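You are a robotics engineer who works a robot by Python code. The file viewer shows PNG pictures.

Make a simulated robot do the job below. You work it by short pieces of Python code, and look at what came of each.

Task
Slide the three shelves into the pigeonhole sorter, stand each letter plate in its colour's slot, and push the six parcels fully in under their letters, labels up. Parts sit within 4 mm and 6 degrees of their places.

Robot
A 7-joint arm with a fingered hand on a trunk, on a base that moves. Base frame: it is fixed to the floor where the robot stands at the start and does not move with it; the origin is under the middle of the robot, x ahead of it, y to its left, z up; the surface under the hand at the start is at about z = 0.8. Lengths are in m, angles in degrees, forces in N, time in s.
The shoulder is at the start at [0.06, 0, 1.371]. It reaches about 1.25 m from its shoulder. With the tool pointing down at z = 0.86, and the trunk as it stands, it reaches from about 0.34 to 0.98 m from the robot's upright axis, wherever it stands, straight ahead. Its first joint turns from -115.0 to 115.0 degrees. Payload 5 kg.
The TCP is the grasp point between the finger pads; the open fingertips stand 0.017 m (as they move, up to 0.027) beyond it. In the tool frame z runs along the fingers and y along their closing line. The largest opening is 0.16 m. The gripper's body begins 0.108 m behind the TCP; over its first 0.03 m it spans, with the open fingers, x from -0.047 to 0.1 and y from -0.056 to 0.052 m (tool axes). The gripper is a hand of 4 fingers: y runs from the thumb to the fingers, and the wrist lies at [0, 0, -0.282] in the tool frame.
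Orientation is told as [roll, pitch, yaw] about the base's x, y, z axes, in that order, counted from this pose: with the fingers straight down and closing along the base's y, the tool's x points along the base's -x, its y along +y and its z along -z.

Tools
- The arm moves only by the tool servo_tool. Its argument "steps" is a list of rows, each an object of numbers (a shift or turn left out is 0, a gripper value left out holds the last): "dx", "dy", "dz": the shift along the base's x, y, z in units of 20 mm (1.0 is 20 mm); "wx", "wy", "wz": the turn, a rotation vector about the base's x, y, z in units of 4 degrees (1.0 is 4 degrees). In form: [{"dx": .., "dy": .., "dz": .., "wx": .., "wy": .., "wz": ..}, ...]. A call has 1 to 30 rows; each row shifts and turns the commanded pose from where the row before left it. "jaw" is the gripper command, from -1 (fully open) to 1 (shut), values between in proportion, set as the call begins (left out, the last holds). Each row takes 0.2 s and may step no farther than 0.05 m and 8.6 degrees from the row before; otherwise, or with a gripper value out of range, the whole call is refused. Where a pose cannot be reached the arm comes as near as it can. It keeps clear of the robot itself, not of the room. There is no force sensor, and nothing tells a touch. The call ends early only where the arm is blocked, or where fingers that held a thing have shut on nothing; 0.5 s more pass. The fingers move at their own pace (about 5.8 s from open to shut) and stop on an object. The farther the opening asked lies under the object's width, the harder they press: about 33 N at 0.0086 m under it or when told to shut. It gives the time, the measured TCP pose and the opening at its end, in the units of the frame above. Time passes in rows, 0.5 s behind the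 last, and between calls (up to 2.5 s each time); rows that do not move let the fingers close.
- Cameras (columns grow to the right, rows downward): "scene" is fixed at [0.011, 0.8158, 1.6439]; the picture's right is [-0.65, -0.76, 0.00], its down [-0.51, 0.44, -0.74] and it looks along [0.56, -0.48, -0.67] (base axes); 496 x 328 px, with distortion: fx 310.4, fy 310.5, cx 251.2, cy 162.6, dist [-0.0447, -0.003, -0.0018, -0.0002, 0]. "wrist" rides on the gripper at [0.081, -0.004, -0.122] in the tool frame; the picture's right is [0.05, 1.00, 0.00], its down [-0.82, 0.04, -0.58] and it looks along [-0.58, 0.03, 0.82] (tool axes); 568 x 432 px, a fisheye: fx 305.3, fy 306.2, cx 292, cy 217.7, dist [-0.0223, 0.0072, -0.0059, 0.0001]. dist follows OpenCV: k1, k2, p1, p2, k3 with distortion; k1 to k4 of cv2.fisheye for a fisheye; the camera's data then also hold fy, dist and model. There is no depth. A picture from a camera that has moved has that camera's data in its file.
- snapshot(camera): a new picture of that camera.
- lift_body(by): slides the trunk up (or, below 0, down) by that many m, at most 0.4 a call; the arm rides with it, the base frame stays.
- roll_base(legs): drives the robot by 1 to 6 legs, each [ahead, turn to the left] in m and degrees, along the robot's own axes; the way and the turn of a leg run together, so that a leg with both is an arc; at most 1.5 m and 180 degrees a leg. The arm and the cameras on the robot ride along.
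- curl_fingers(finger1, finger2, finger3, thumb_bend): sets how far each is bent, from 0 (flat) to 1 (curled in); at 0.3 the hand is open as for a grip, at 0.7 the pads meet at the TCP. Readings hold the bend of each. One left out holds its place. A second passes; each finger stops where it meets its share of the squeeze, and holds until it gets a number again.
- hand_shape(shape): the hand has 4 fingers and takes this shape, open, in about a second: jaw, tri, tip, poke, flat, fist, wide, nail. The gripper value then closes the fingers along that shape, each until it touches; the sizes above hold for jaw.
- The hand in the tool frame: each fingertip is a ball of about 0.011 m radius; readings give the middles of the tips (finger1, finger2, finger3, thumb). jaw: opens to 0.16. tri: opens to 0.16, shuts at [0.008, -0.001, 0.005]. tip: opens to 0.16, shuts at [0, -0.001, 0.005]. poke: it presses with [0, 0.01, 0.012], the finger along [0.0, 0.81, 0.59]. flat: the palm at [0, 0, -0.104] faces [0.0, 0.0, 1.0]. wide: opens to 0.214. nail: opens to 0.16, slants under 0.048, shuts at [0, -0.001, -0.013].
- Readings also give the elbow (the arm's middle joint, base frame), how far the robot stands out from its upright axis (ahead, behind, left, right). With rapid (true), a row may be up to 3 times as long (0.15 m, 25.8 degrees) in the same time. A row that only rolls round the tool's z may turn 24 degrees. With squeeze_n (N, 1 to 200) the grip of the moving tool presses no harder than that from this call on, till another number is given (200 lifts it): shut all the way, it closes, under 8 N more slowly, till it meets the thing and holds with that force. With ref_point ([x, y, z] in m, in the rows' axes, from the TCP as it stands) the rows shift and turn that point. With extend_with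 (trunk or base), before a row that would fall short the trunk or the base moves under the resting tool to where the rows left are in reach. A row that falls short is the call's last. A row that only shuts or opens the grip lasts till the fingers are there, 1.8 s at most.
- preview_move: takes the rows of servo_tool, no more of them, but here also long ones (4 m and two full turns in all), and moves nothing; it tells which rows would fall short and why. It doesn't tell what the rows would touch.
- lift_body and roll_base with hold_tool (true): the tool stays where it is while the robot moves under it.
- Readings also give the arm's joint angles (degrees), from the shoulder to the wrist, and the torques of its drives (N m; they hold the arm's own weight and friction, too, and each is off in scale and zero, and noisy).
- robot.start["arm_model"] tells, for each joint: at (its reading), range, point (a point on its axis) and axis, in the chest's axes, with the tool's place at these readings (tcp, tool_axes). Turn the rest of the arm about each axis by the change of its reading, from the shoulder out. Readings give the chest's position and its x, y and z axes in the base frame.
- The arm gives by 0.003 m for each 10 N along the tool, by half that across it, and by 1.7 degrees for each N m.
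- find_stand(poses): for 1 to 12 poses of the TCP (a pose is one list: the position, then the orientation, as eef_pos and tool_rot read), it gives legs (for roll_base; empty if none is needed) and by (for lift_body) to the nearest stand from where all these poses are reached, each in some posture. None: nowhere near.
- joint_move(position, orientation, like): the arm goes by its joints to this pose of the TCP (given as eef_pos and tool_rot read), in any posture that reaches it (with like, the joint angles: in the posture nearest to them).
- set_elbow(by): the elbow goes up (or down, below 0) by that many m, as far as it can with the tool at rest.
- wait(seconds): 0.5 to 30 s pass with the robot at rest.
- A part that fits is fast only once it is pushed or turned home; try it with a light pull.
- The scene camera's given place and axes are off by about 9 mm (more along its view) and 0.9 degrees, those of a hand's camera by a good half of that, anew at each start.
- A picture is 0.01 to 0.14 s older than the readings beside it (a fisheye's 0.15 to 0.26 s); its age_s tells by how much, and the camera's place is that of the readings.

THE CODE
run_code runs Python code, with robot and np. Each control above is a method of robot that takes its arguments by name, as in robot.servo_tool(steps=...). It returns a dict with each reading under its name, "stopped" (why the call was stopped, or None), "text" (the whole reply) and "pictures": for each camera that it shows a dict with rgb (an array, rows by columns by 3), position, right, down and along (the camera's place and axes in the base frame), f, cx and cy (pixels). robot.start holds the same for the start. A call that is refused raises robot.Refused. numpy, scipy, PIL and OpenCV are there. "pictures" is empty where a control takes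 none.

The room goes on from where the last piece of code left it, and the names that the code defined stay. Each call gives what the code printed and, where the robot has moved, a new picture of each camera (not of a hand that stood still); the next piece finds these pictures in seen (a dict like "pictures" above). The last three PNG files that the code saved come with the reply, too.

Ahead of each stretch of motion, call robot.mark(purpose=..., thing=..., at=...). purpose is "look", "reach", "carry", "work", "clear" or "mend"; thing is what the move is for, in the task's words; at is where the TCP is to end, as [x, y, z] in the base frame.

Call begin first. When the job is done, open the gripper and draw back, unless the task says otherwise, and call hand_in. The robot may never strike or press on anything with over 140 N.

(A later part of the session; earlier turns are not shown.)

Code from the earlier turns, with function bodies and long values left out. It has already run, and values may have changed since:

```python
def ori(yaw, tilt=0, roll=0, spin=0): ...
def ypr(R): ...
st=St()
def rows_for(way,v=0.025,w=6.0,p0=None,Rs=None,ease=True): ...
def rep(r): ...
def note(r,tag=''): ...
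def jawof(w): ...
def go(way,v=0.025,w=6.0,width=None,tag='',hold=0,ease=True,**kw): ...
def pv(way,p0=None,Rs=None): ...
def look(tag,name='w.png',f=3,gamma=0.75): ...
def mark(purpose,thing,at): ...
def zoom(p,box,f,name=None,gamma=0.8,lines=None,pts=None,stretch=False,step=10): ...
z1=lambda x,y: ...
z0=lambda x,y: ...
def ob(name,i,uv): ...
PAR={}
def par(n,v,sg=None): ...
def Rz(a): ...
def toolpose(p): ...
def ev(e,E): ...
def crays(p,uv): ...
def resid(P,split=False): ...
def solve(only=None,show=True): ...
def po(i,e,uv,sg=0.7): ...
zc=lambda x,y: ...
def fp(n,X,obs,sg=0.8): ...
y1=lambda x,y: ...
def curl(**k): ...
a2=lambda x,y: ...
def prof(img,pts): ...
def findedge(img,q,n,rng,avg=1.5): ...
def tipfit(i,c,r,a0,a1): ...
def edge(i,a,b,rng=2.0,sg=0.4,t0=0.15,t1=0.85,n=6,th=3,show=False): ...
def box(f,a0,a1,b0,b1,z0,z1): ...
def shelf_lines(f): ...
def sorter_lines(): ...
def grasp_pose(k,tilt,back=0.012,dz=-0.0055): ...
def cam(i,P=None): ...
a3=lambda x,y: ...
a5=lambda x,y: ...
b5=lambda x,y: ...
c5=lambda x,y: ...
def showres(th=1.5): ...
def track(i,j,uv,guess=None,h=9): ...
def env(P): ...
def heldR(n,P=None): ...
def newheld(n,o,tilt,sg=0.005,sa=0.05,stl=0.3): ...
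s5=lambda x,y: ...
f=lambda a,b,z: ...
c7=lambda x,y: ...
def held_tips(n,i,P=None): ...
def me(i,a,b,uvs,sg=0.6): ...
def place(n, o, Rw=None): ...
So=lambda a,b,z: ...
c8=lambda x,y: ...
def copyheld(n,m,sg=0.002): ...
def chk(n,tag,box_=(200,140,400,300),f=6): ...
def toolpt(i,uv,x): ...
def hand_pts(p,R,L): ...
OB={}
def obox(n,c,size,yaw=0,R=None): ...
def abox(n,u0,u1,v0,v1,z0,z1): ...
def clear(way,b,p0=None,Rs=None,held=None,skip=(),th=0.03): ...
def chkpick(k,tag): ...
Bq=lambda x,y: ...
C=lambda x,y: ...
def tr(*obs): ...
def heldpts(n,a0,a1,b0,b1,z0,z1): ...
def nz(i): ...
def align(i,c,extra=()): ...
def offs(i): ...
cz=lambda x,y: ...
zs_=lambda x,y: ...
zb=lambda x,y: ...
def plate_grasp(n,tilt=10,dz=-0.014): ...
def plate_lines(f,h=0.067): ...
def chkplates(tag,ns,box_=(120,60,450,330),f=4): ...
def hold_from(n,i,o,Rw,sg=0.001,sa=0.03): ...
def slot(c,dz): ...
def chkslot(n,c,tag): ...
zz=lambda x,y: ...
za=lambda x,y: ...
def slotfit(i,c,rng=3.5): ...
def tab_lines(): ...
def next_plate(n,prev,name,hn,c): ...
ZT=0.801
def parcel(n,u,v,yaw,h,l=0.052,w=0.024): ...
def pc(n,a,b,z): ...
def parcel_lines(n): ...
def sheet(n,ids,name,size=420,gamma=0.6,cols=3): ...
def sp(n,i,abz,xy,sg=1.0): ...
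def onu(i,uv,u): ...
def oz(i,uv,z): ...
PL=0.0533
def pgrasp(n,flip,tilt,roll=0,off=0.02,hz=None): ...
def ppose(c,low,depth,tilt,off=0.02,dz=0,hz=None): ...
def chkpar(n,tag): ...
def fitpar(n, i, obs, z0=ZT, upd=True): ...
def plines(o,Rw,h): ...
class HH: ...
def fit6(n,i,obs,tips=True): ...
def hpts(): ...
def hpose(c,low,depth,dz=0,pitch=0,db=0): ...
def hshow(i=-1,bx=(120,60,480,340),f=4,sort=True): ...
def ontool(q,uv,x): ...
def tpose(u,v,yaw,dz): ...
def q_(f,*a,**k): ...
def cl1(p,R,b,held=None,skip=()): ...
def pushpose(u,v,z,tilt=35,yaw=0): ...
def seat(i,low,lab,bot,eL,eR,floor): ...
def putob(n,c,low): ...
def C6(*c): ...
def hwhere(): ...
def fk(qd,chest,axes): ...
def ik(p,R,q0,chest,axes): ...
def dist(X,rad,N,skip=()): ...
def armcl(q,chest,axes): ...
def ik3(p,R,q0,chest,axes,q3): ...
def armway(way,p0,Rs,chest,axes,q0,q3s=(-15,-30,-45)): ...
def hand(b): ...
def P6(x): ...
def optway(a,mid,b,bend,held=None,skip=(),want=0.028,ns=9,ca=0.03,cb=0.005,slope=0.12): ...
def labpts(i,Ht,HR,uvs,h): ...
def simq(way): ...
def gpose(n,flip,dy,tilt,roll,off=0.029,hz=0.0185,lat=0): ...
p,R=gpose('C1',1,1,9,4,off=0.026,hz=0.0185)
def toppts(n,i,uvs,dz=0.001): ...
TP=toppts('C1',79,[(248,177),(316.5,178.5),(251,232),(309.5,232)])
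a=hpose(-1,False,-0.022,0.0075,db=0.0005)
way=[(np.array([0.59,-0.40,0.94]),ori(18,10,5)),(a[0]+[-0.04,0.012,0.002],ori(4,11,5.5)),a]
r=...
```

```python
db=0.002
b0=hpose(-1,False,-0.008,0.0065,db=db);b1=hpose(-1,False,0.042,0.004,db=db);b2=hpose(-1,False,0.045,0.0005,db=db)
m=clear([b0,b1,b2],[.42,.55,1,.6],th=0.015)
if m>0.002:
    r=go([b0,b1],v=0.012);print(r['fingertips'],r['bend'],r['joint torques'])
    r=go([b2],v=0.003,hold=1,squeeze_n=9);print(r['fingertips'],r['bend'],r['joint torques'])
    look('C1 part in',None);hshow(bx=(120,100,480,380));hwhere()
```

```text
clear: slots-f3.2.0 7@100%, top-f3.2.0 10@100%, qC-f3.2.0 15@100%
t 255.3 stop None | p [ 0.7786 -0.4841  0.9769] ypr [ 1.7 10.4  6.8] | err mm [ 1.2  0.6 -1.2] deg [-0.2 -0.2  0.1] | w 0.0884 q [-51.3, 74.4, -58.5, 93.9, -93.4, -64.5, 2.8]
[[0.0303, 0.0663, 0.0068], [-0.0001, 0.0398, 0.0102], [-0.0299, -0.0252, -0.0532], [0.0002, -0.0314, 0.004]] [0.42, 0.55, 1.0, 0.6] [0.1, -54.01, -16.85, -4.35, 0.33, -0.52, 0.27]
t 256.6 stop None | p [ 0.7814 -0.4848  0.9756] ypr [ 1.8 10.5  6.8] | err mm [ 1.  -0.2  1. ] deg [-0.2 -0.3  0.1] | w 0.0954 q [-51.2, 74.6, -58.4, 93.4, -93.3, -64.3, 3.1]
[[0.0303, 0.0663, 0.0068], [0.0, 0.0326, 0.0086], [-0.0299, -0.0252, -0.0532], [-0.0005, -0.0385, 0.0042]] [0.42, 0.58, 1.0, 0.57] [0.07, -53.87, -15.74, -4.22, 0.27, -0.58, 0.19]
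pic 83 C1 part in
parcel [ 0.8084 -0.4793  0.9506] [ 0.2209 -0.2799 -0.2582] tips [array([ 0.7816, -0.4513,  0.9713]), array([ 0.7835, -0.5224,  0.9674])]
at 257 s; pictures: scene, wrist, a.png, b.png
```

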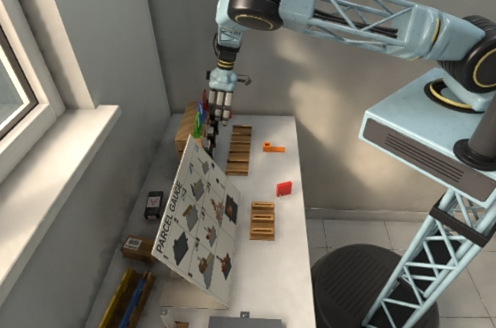

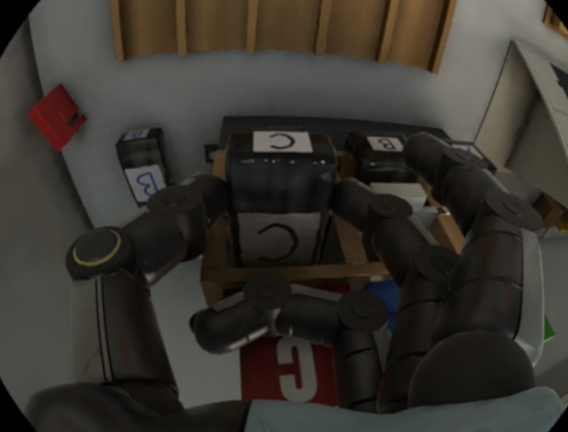

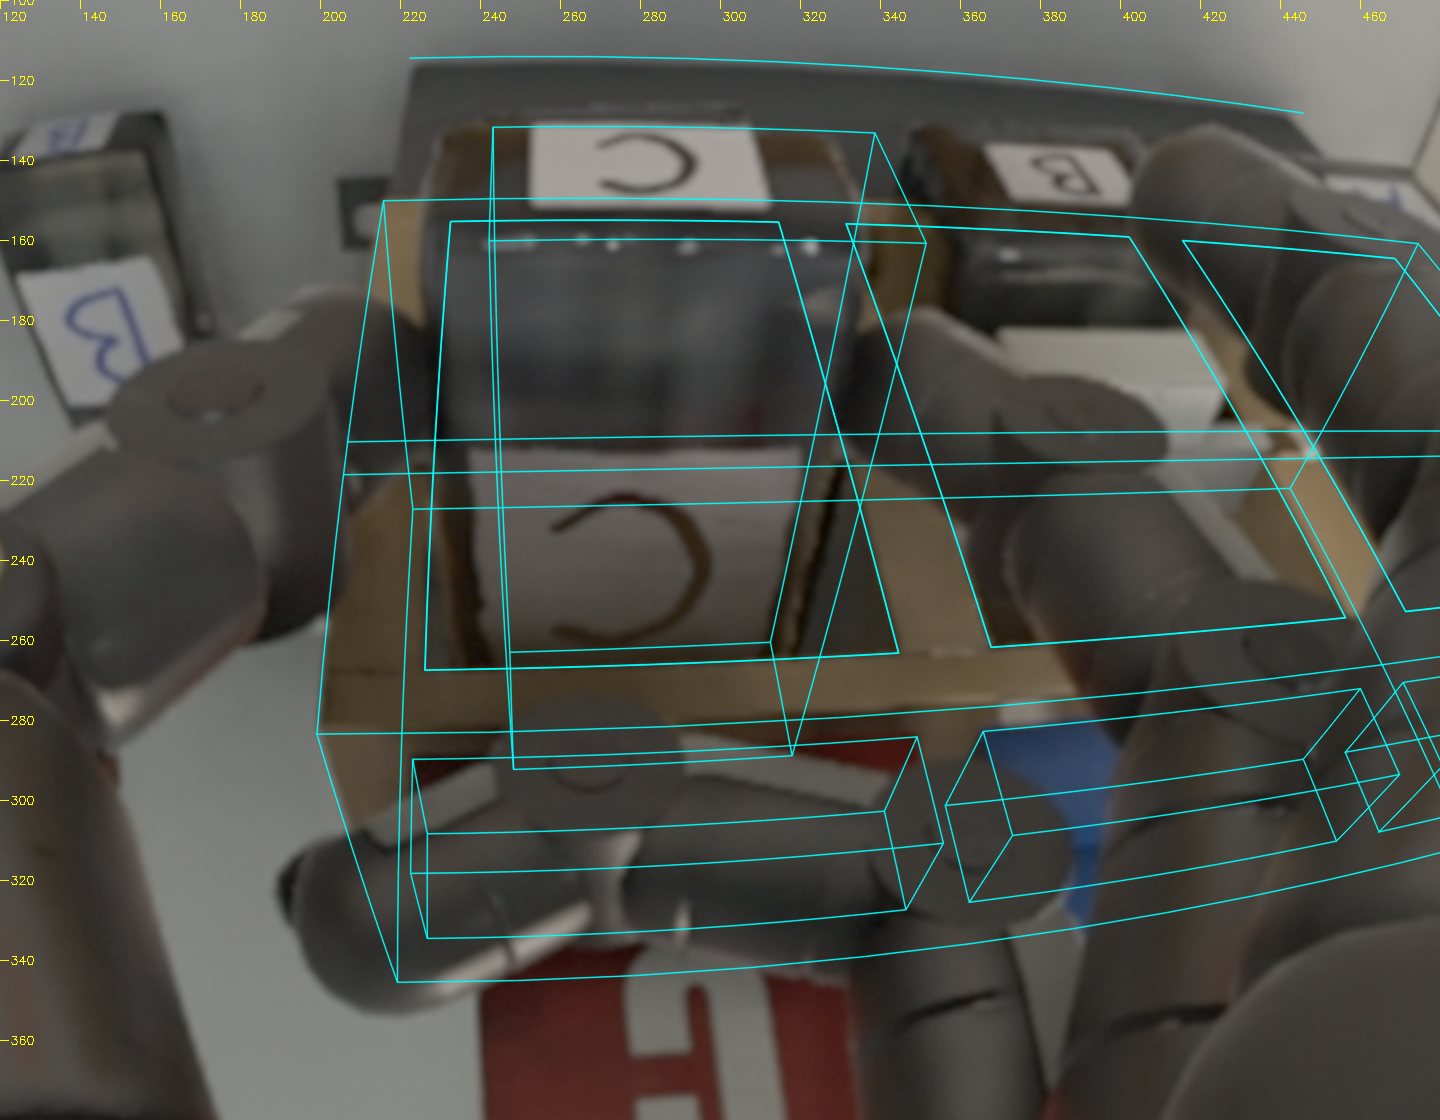

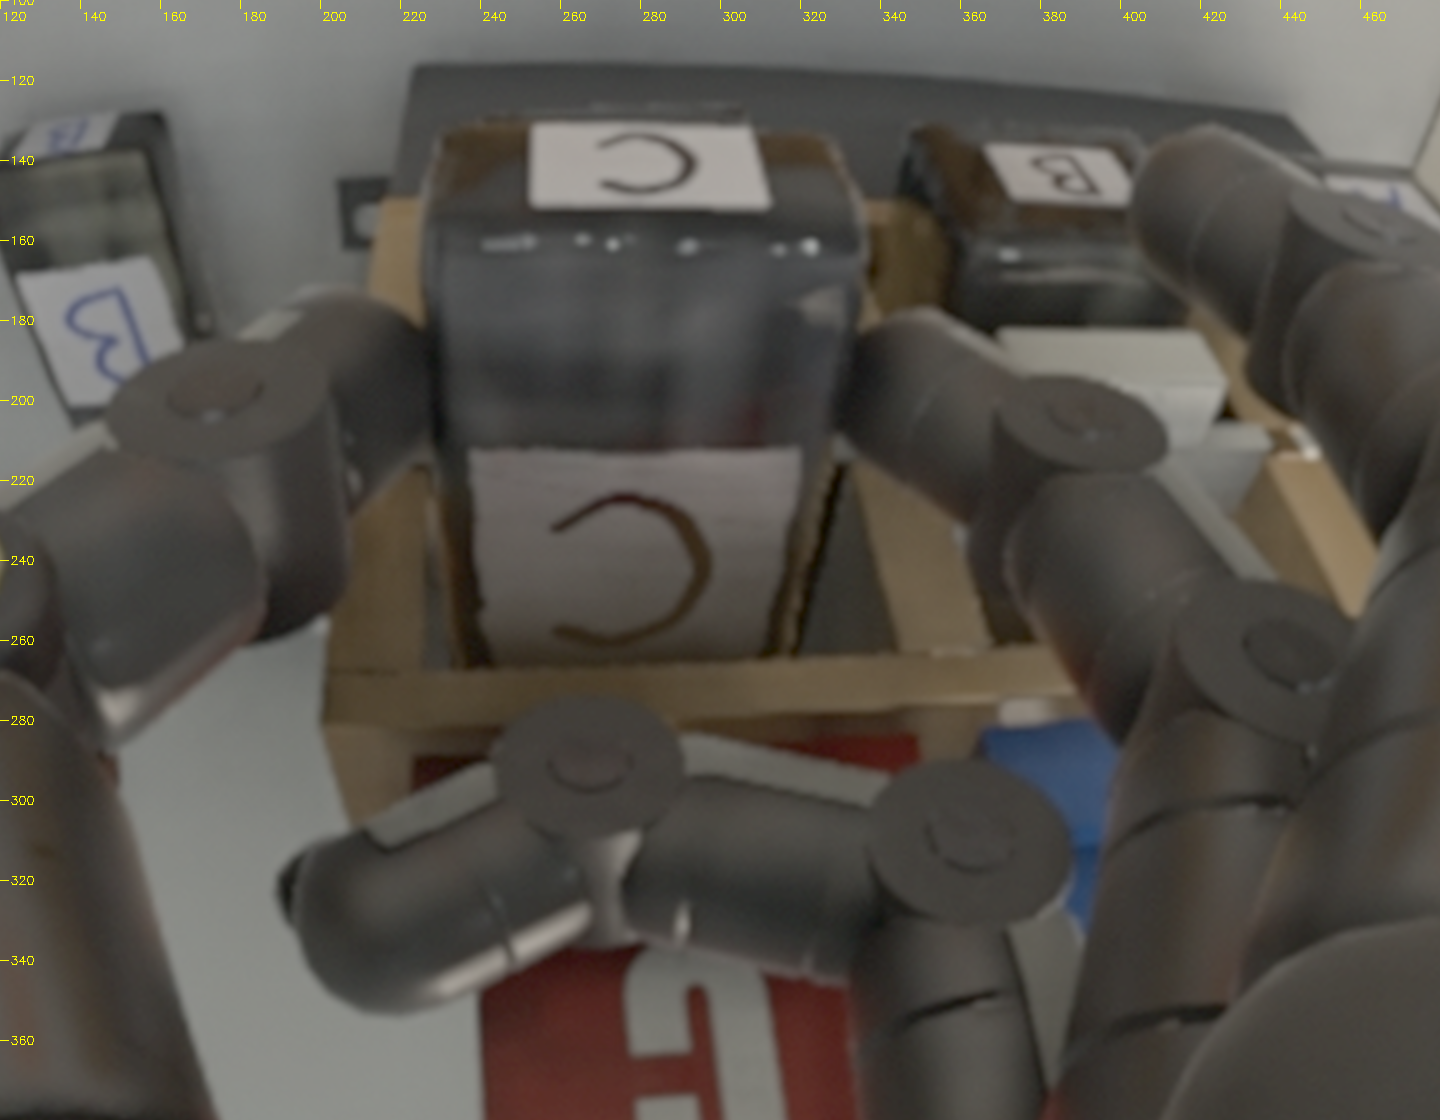

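```python
r=go([(st.p+[0.001,0.006,0.0],None)],v=0.004)
e=pushpose(0.733,-0.481,0.9487+0.0145,20)
mark('clear','flat parcel C',e[0])
curl(finger2=0.535,thumb_bend=0.53)
look('C1 released',None);hshow(bx=(120,100,480,380));hwhere()
```

```text
t 257.5 stop None | p [ 0.7836 -0.4796  0.9756] ypr [ 1.8 10.5  6.8] | err mm [ 2.2 -1.   1. ] deg [-0.2 -0.3  0.1] | w 0.095 q [-51.6, 74.5, -58.3, 93.7, -93.3, -64.2, 3.3]
t 258.8 stop None | p [ 0.7835 -0.4796  0.9758] ypr [ 1.8 10.5  6.8] | err mm [ 2.1 -1.   1.2] deg [-0.2 -0.3  0.1] | w 0.1031 q [-51.6, 74.5, -58.3, 93.7, -93.3, -64.2, 3.3]
  tips [[0.0303, 0.0663, 0.0068], [0.0008, 0.0436, 0.007], [-0.0299, -0.0252, -0.0532], [-0.0001, -0.0471, 0.0036]] bend [0.42, 0.54, 1.0, 0.53]
pic 84 C1 released
parcel [ 0.8102 -0.474   0.9508] [ 0.1505 -0.2901 -0.2248] tips [array([ 0.7821, -0.4353,  0.9743]), array([ 0.7851, -0.5257,  0.9671])]
at 259 s; pictures: scene, wrist, a.png, b.png
```

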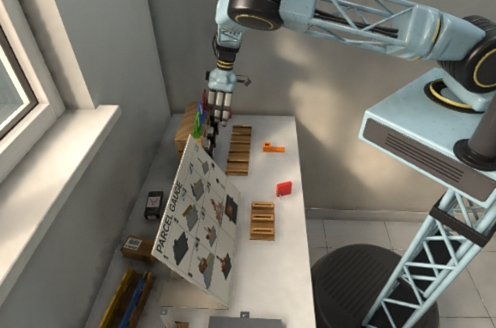

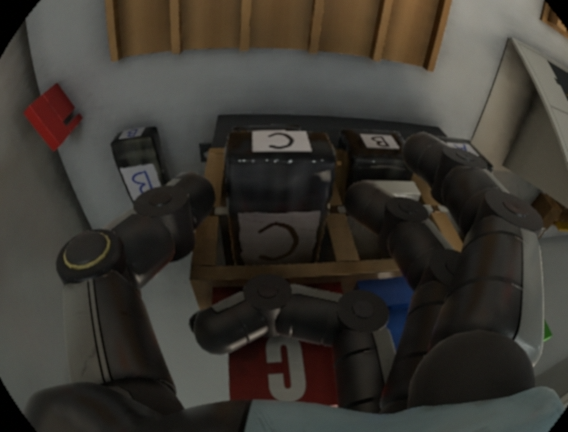

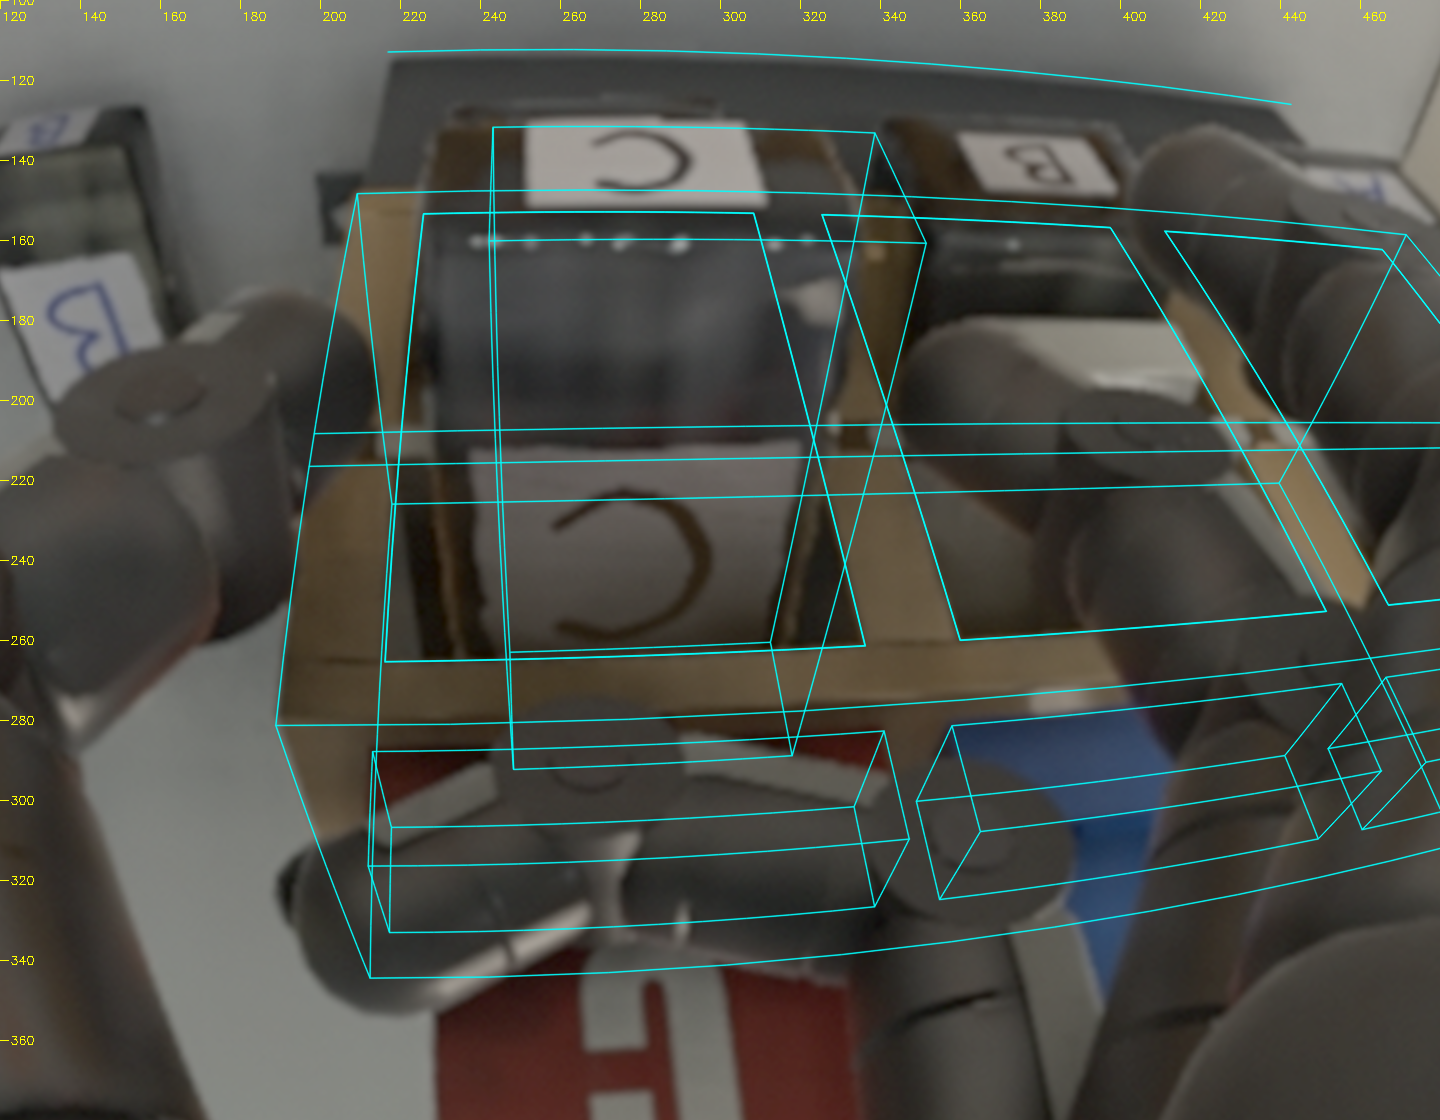

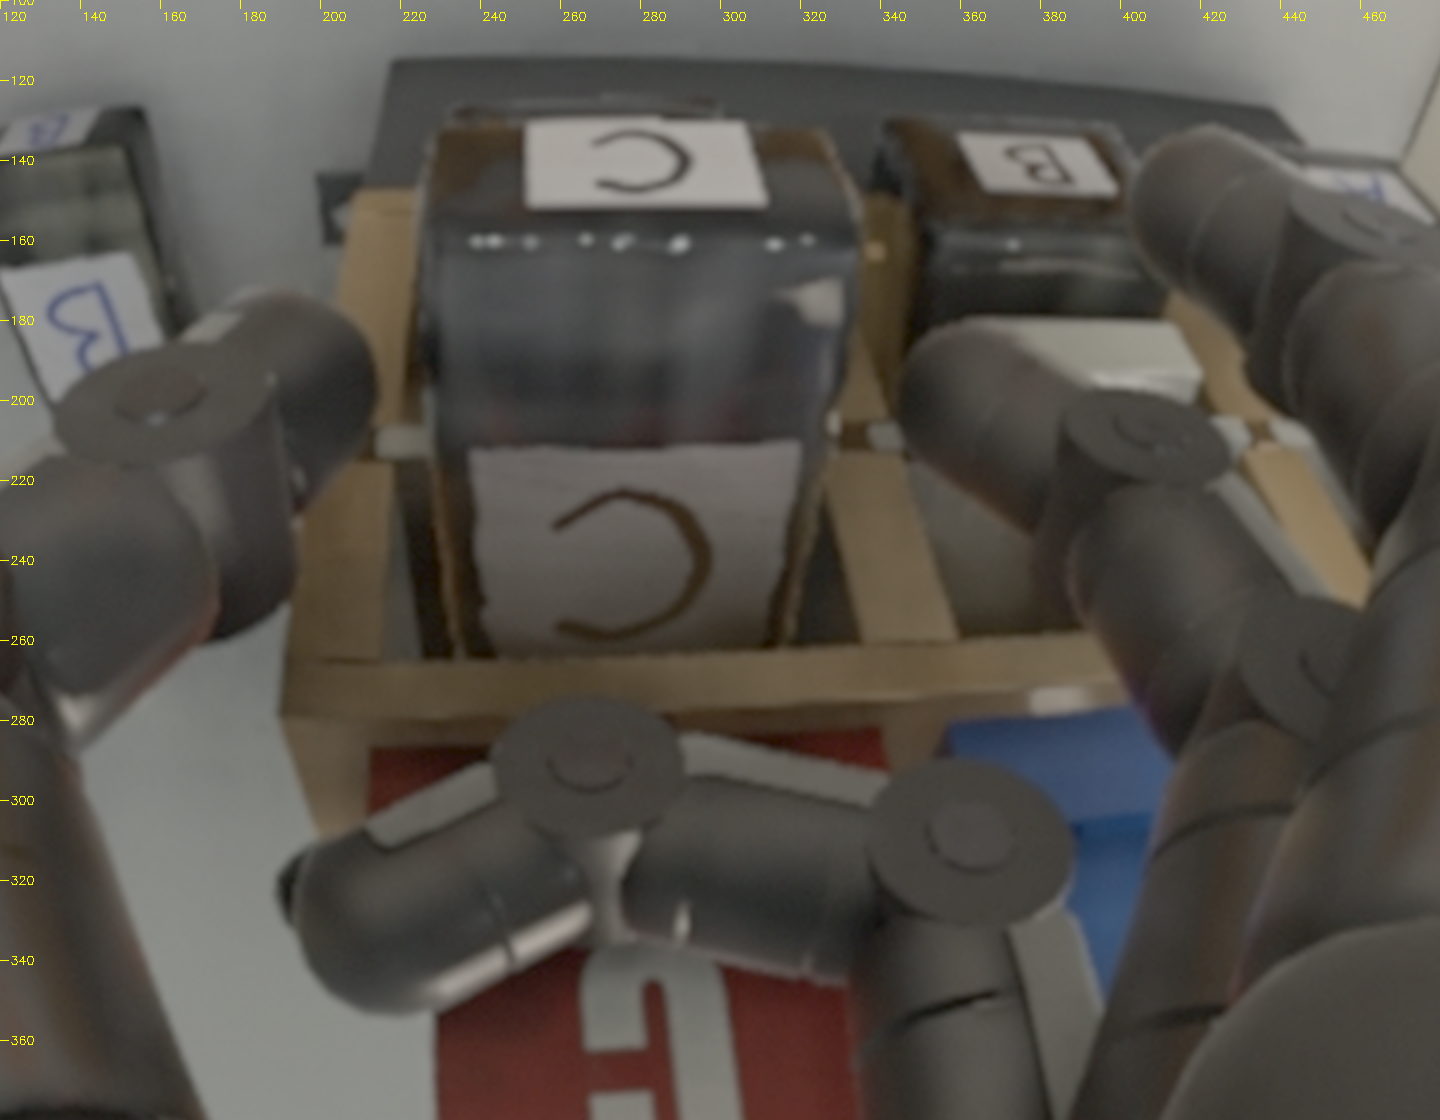

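```python
zU=0.9487+0.013
e=pushpose(0.734,-0.4805,zU,14)
r=go([(st.p+[-0.040,0,0.0],None),e],v=0.014,hold=1,squeeze_n=33)
look('behind C1 open',None);zoom(cam(-1),(180,160,400,320),6,'b.png',0.55,step=10)
curl(finger2=0.67,thumb_bend=0.68)
look('behind C1',None);zoom(cam(-1),(180,160,400,320),6,'a.png',0.55,lines=sorter_lines(),step=10)
clear([pushpose(0.782,-0.481,zU,14)],[.42,.67,1,.68])
```

```text
t 260.4 stop None | p [ 0.7334 -0.4807  0.9666] ypr [ 0.1 13.8  0.2] | err mm [ 0.6 -0.2  0. ] deg [0.2 0.2 0.1] | w 0.1031 q [-55.3, 73.2, -58.4, 105.6, -83.3, -56.9, -8.3]
pic 85 behind C1 open
t 261.5 stop None | p [ 0.7339 -0.4808  0.967 ] ypr [ 0.1 13.8  0.2] | err mm [ 1.2 -0.3  0.4] deg [0.2 0.2 0.1] | w 0.0751 q [-55.4, 73.2, -58.4, 105.6, -83.3, -57.0, -8.2]
  tips [[0.0303, 0.0663, 0.0068], [-0.0001, 0.0174, 0.0069], [-0.0299, -0.0252, -0.0532], [-0.0001, -0.0174, 0.0043]] bend [0.42, 0.67, 1.0, 0.68]
pic 86 behind C1
clear: tab3-f2.nail 5@100%, top-f3.2.0 7@100%, slots-f3.2.0 10@100%, qC-f3.2.0 17@100%, shelves-f2.nail 20@100%, div1-f3.1.2 21@100%, qB-f3.1.0 23@100%, div0-th.nail 24@100%, C2-f2.nail 26@100%
at 261 s; pictures: scene, wrist, b.png, a.png
```

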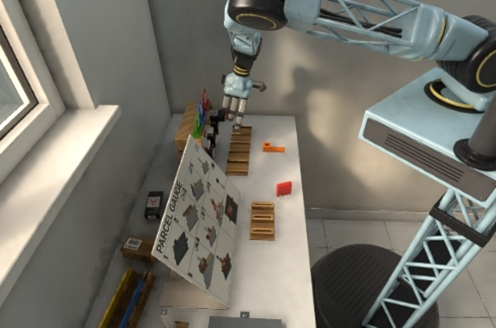

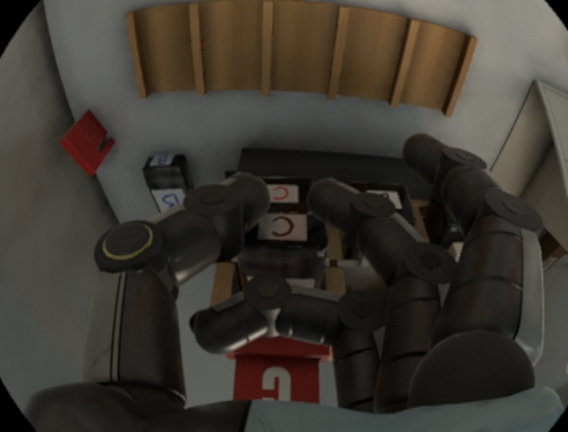

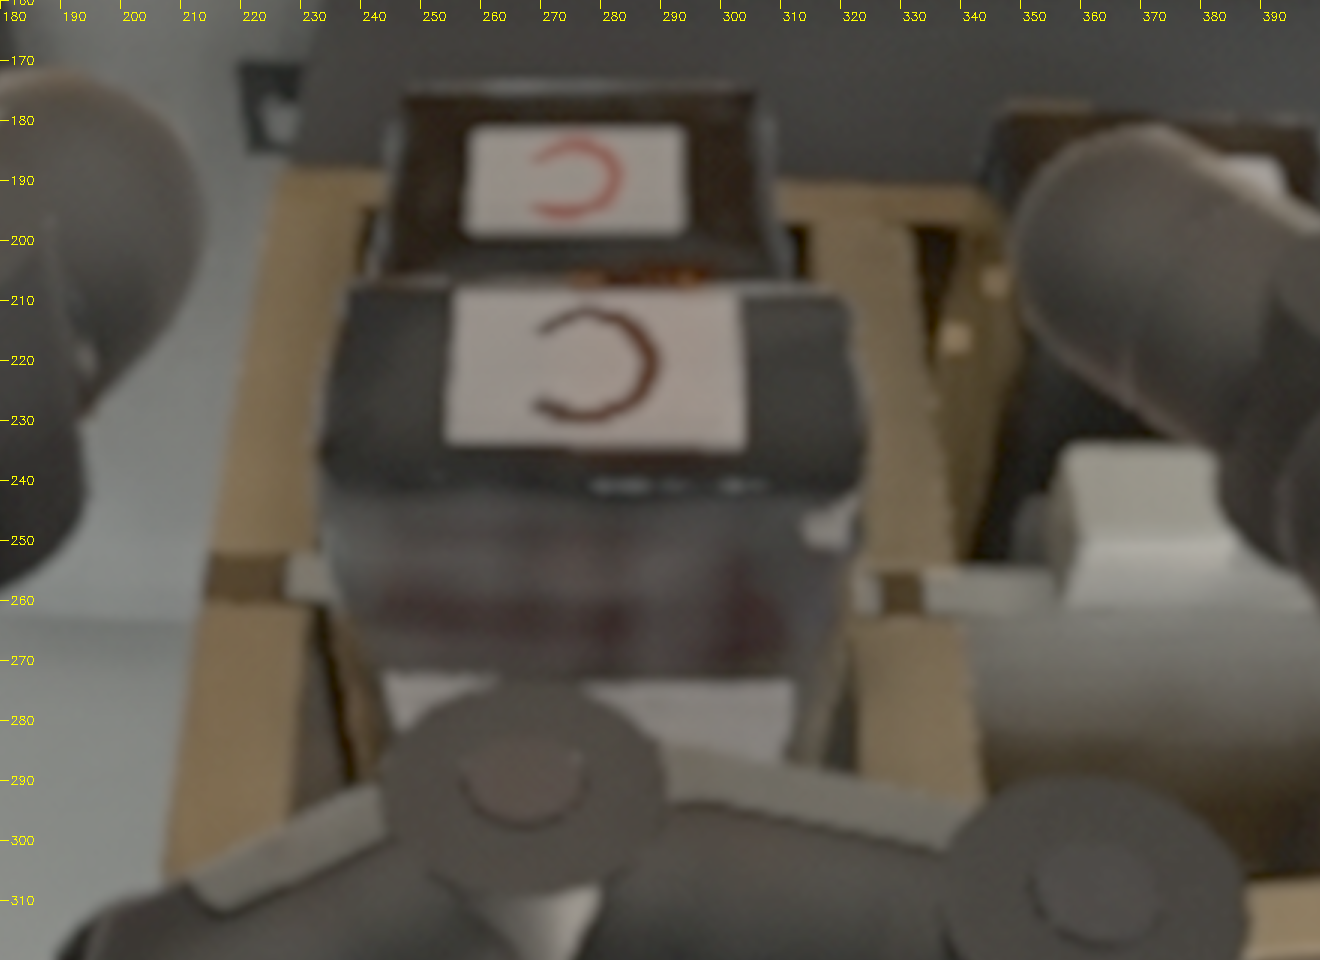

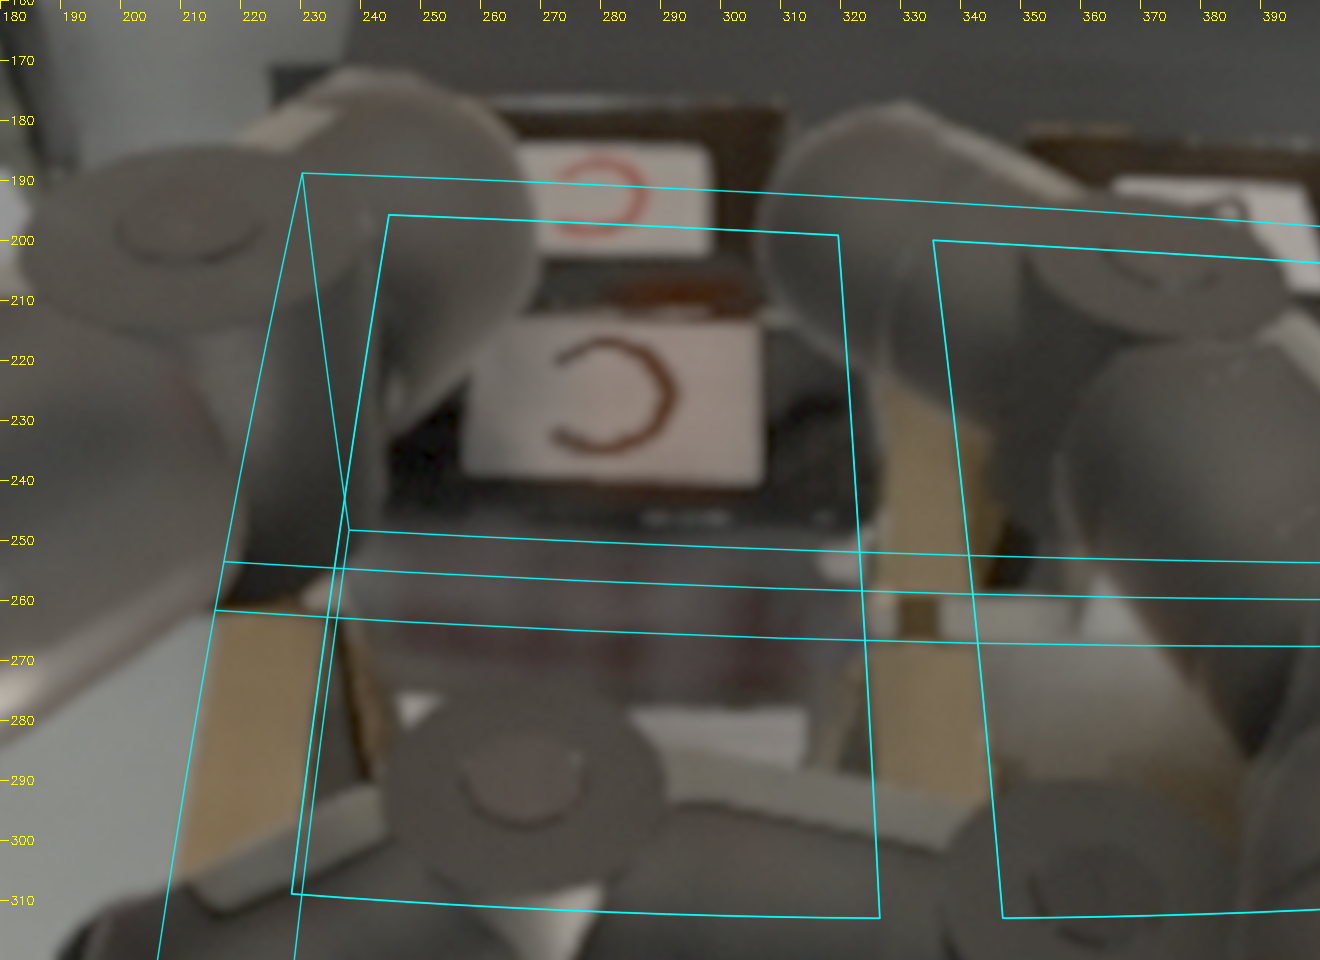

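```python
l=onu(86,(282.2,233),0.757);c=(onu(86,(232.5,280),.816)+onu(86,(324.8,280),.816))/2;dv=float(l[1]-c[1]);print(l,c,dv)
v0=-0.4805;e=pushpose(0.782,v0-dv,zU,14)
mark('work','flat parcel C',e[0])
r=go([pushpose(0.744,v0,zU,14),pushpose(0.774,v0-dv,zU,14),e],v=0.008,hold=2);print(r['fingertips'],r['joint torques'])
look('C1 pushed',None);zoom(cam(-1),(180,120,460,320),5,'a.png',0.55,lines=sorter_lines(),step=10);hwhere()
```

```text
[ 0.757  -0.4804  0.9666] [ 0.816  -0.481   0.9628] 0.0006935819030727264
t 263.7 stop None | p [ 0.7757 -0.4812  0.967 ] ypr [ 0.  13.5  0.2] | err mm [-5.   0.   0.4] deg [0.2 0.5 0. ] | w 0.074 q [-55.1, 74.3, -58.3, 99.3, -86.5, -56.6, -1.3]
[[0.0303, 0.0663, 0.0068], [-0.0004, 0.0166, 0.0068], [-0.0299, -0.0252, -0.0532], [-0.0001, -0.0174, 0.0043]] [-2.1, -57.07, -16.65, -11.45, 2.61, 0.04, 0.24]
pic 87 C1 pushed
parcel [ 0.8047 -0.4786  0.9436] [-1.4623 -3.5577 -6.7298] tips [array([ 0.7778, -0.4636,  0.9612]), array([ 0.777 , -0.4976,  0.9635])]
at 264 s; pictures: scene, wrist, a.png
```

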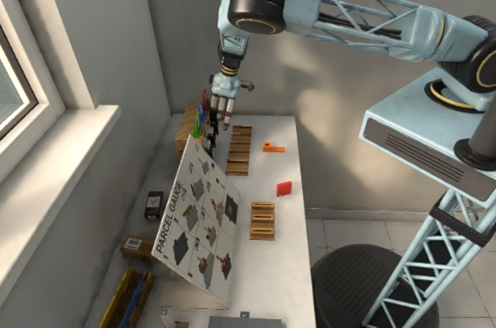

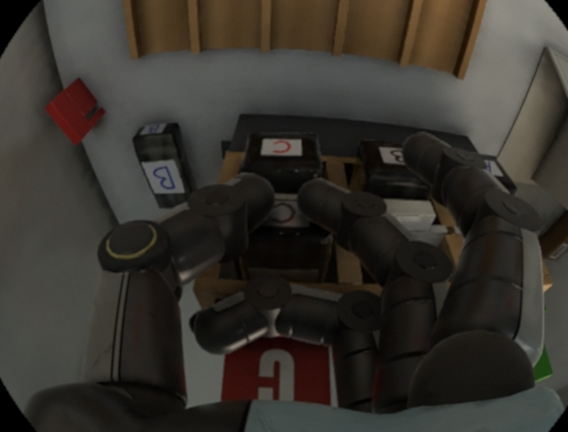

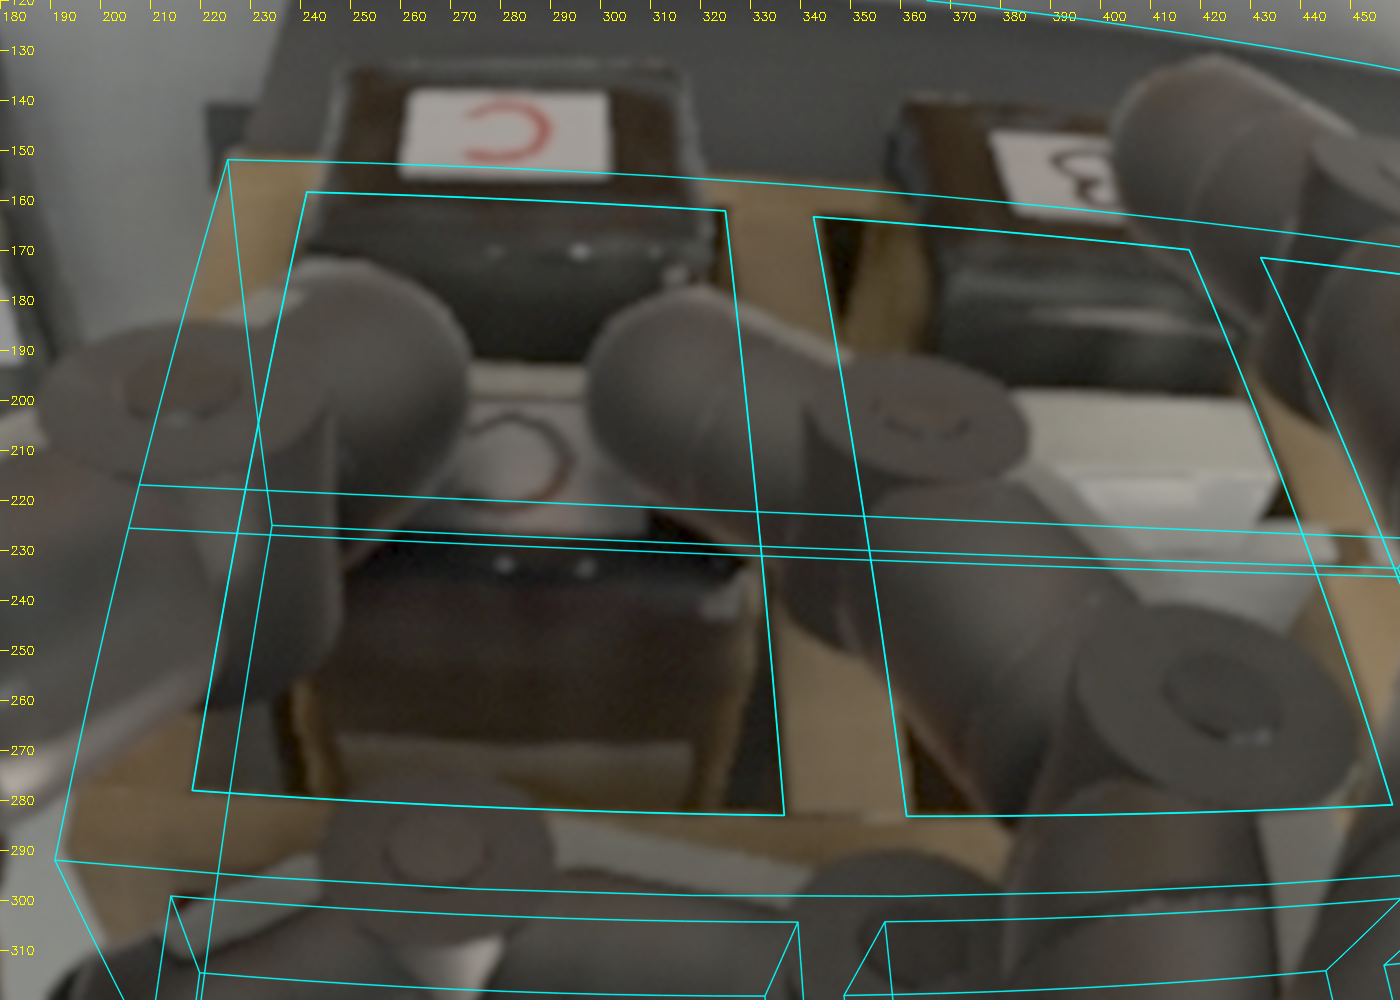

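```python
putob('C1',-1,False)
e=(np.array([0.732,-0.49,0.972]),ori(1,13,1))
mark('clear','flat parcel C',e[0])
go([(st.p+[-0.016,0,0.001],None),e],v=0.016)
curl(finger2=0.535,thumb_bend=0.54)
look('C1 in',None);zoom(cam(-1),(200,150,420,310),6,'b.png',0.55,step=10)
def obl(n):
    c,h,R=OB[n];return list(box(lambda a,b,z:c+R@(h*[a,b,z]),-1,1,-1,1,-1,1))
zoom(cam(87),(20,60,240,230),6,'a.png',0.6,lines=obl('red2')+list(parcel_lines('B2'))+obl('brkR'),step=10)
p,R=gpose('B2',0,1,9,5);pre=p+[-0.003,-0.002,0.04]
way=[(np.array([0.738,-0.58,0.955]),ori(2,12,3)),(np.array([0.775,-0.63,0.93]),ori(3,10,5)),(np.array([0.835,-0.628,0.90]),R),(pre,R)]
m=clear(way+[(p,R)],[.42,.535,1,.54]);simq(way+[(p,R)])
```

```text
t 265.0 stop None | p [ 0.7338 -0.4908  0.9734] ypr [ 1.  13.4  0.7] | err mm [ 1.8 -0.8  1.4] deg [-0.3 -0.4 -0. ] | w 0.0741 q [-53.8, 72.5, -58.2, 104.4, -85.6, -57.5, -8.1]
t 266.2 stop None | p [ 0.734  -0.4907  0.9733] ypr [ 0.9 13.3  0.7] | err mm [ 2.  -0.7  1.3] deg [-0.3 -0.3 -0.1] | w 0.0997 q [-53.8, 72.6, -58.3, 104.3, -85.8, -57.6, -7.9]
  tips [[0.0303, 0.0663, 0.0068], [0.0003, 0.0434, 0.0071], [-0.0299, -0.0252, -0.0532], [0.0001, -0.0442, 0.0037]] bend [0.42, 0.53, 1.0, 0.55]
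pic 88 C1 in
clear: table-th.nail 3@100%, B2-th.3.0 8@100%, plinth-f1.2.0 9@100%, div0-f1.2.0 11@90%, brkR-f2.nail 18@100%, red2-th.1.0 22@100%, shelves-f1.1.0 28@86%, top-f2.1.0 30@68%
   0 [-54.  73. -58. 104. -86. -58.  -8.] 0.0
   4 [-44.  80. -61.  91. -88. -65.  -5.] 0.0
   8 [-37.  87. -63.  71. -92. -69.   6.] 0.0
   12 [-34.  94. -62.  57. -91. -67.  15.] 0.0
   13 [-34.  96. -62.  54. -90. -66.  16.] 0.0
(0.0415, 'wallR-wr', 9)
at 266 s; pictures: scene, wrist, b.png, a.png
```

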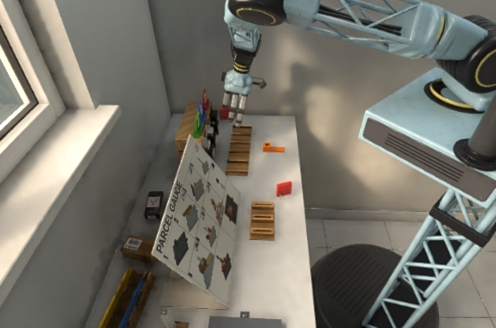

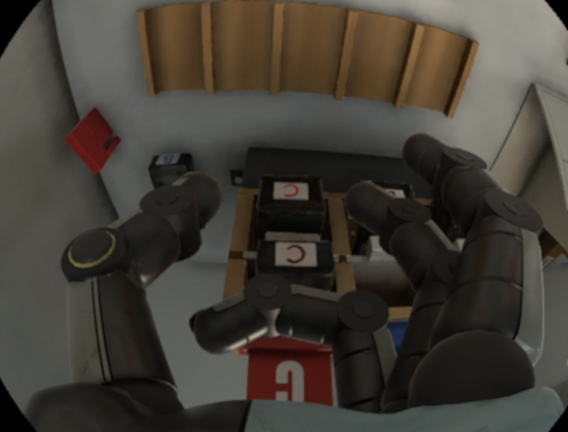

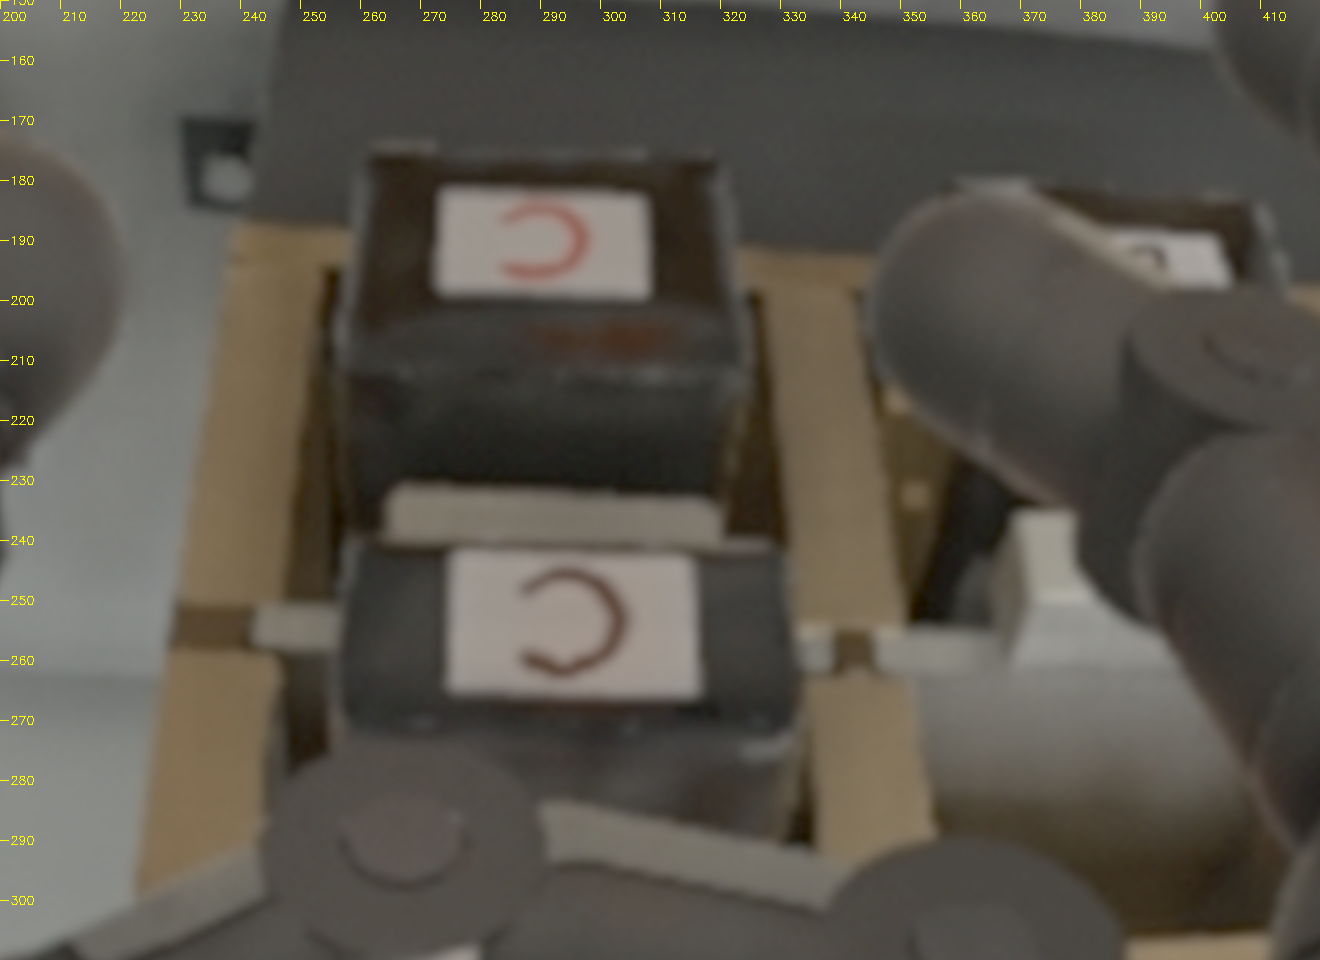

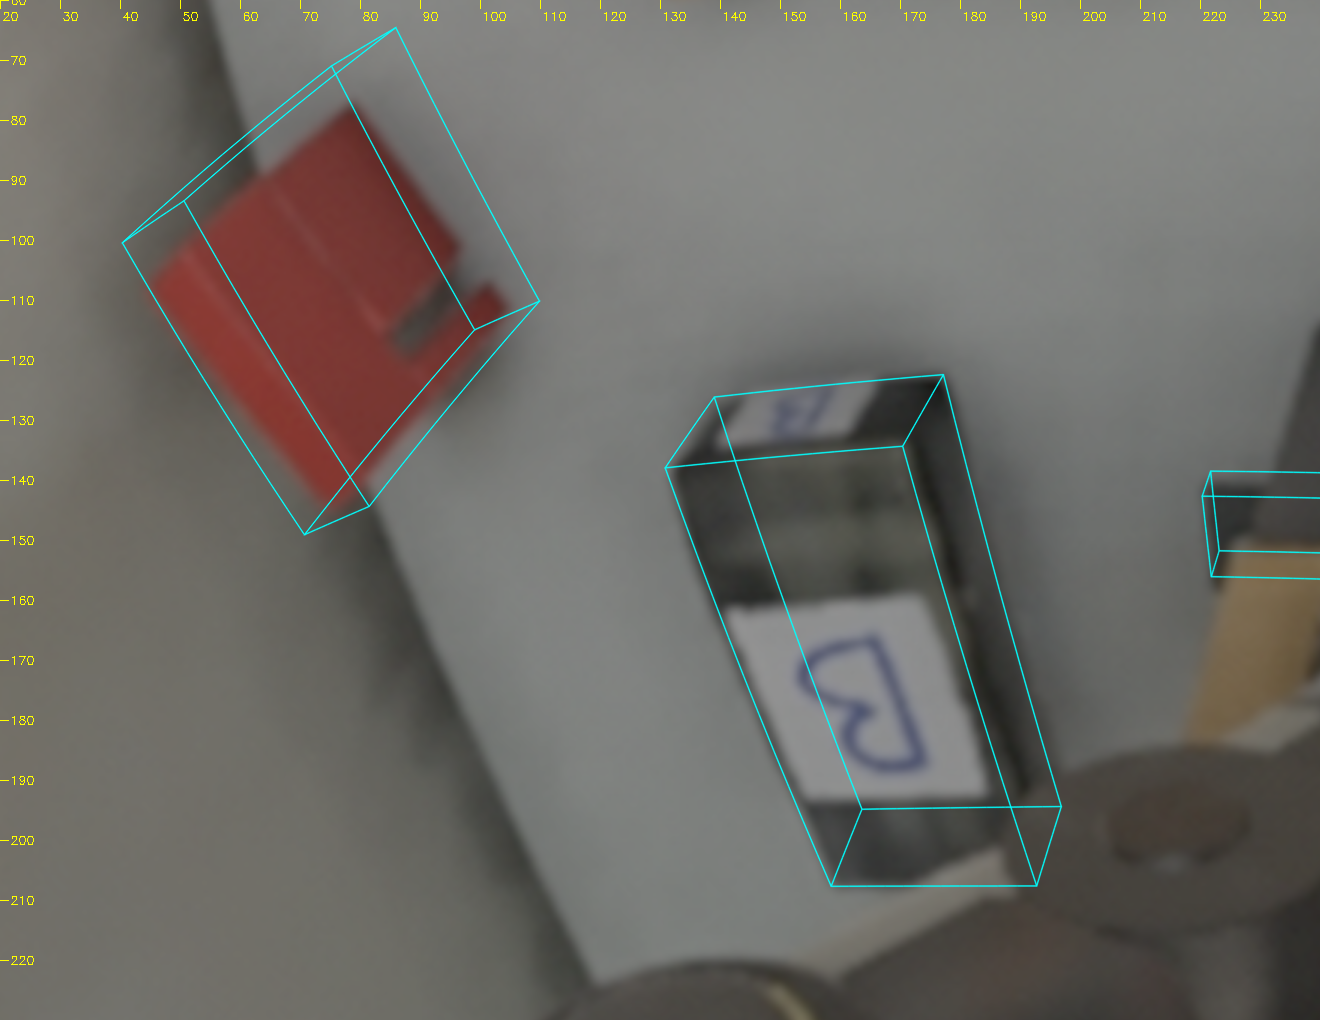

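```python
seat(88,False,(295.5,260),(295,241),(245,270),(335,273),(290,261.7))
r=st.last;armway(way+[(p,R)],st.p,st.R,r['chest position'],r['chest axes'],r['joint angles'],(-50,-62,-72))
mark('reach','flat parcel B',p)
go(way,v=0.025,w=7,hold=2)
chkpar('B2','over B2');zoom(cam(-1),(200,90,380,280),6,'b.png',0.55,step=10)
```

```text
floor z 0.9510 (model 0.9487) rear u 0.7905  lateral 1.8 mm label z 0.0141 cell w 0.0659 v -0.4817
 arm q3 -50 ikerr 0.0 wallR-wr 41@69%, qC-fore 74@100%, slots-fore 101@100%, top-fore 106@100% q [ -30.   91.  -50.   54. -103.  -59.   16.] minq4 54.0 q5 -105.0 -92.0
 arm q3 -62 ikerr 0.0 wallR-wr 42@69%, qC-fore 68@100%, slots-fore 96@100%, top-fore 102@100% q [-34.  96. -62.  54. -91. -66.  16.] minq4 54.0 q5 -93.0 -83.0
 arm q3 -72 ikerr 0.0 wallR-wr 41@69%, qC-fore 62@100%, slots-fore 90@100%, top-fore 98@100% q [-36. 101. -72.  54. -81. -71.  16.] minq4 54.0 q5 -84.0 -76.0
t 269.2 stop None | p [ 0.851  -0.6206  0.865 ] ypr [4.3 9.1 5.3] | err mm [-0.7  0.1 -0.4] deg [ 0.3 -0.1  0.1] | w 0.1001 q [-33.6, 90.4, -57.5, 58.6, -96.5, -64.9, 14.0]
pic 89 over B2
[array([-0.0335,  0.0421,  0.0613]), array([-0.0322, -0.0454,  0.0566])]
at 269 s; pictures: scene, wrist, a.png, b.png
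```

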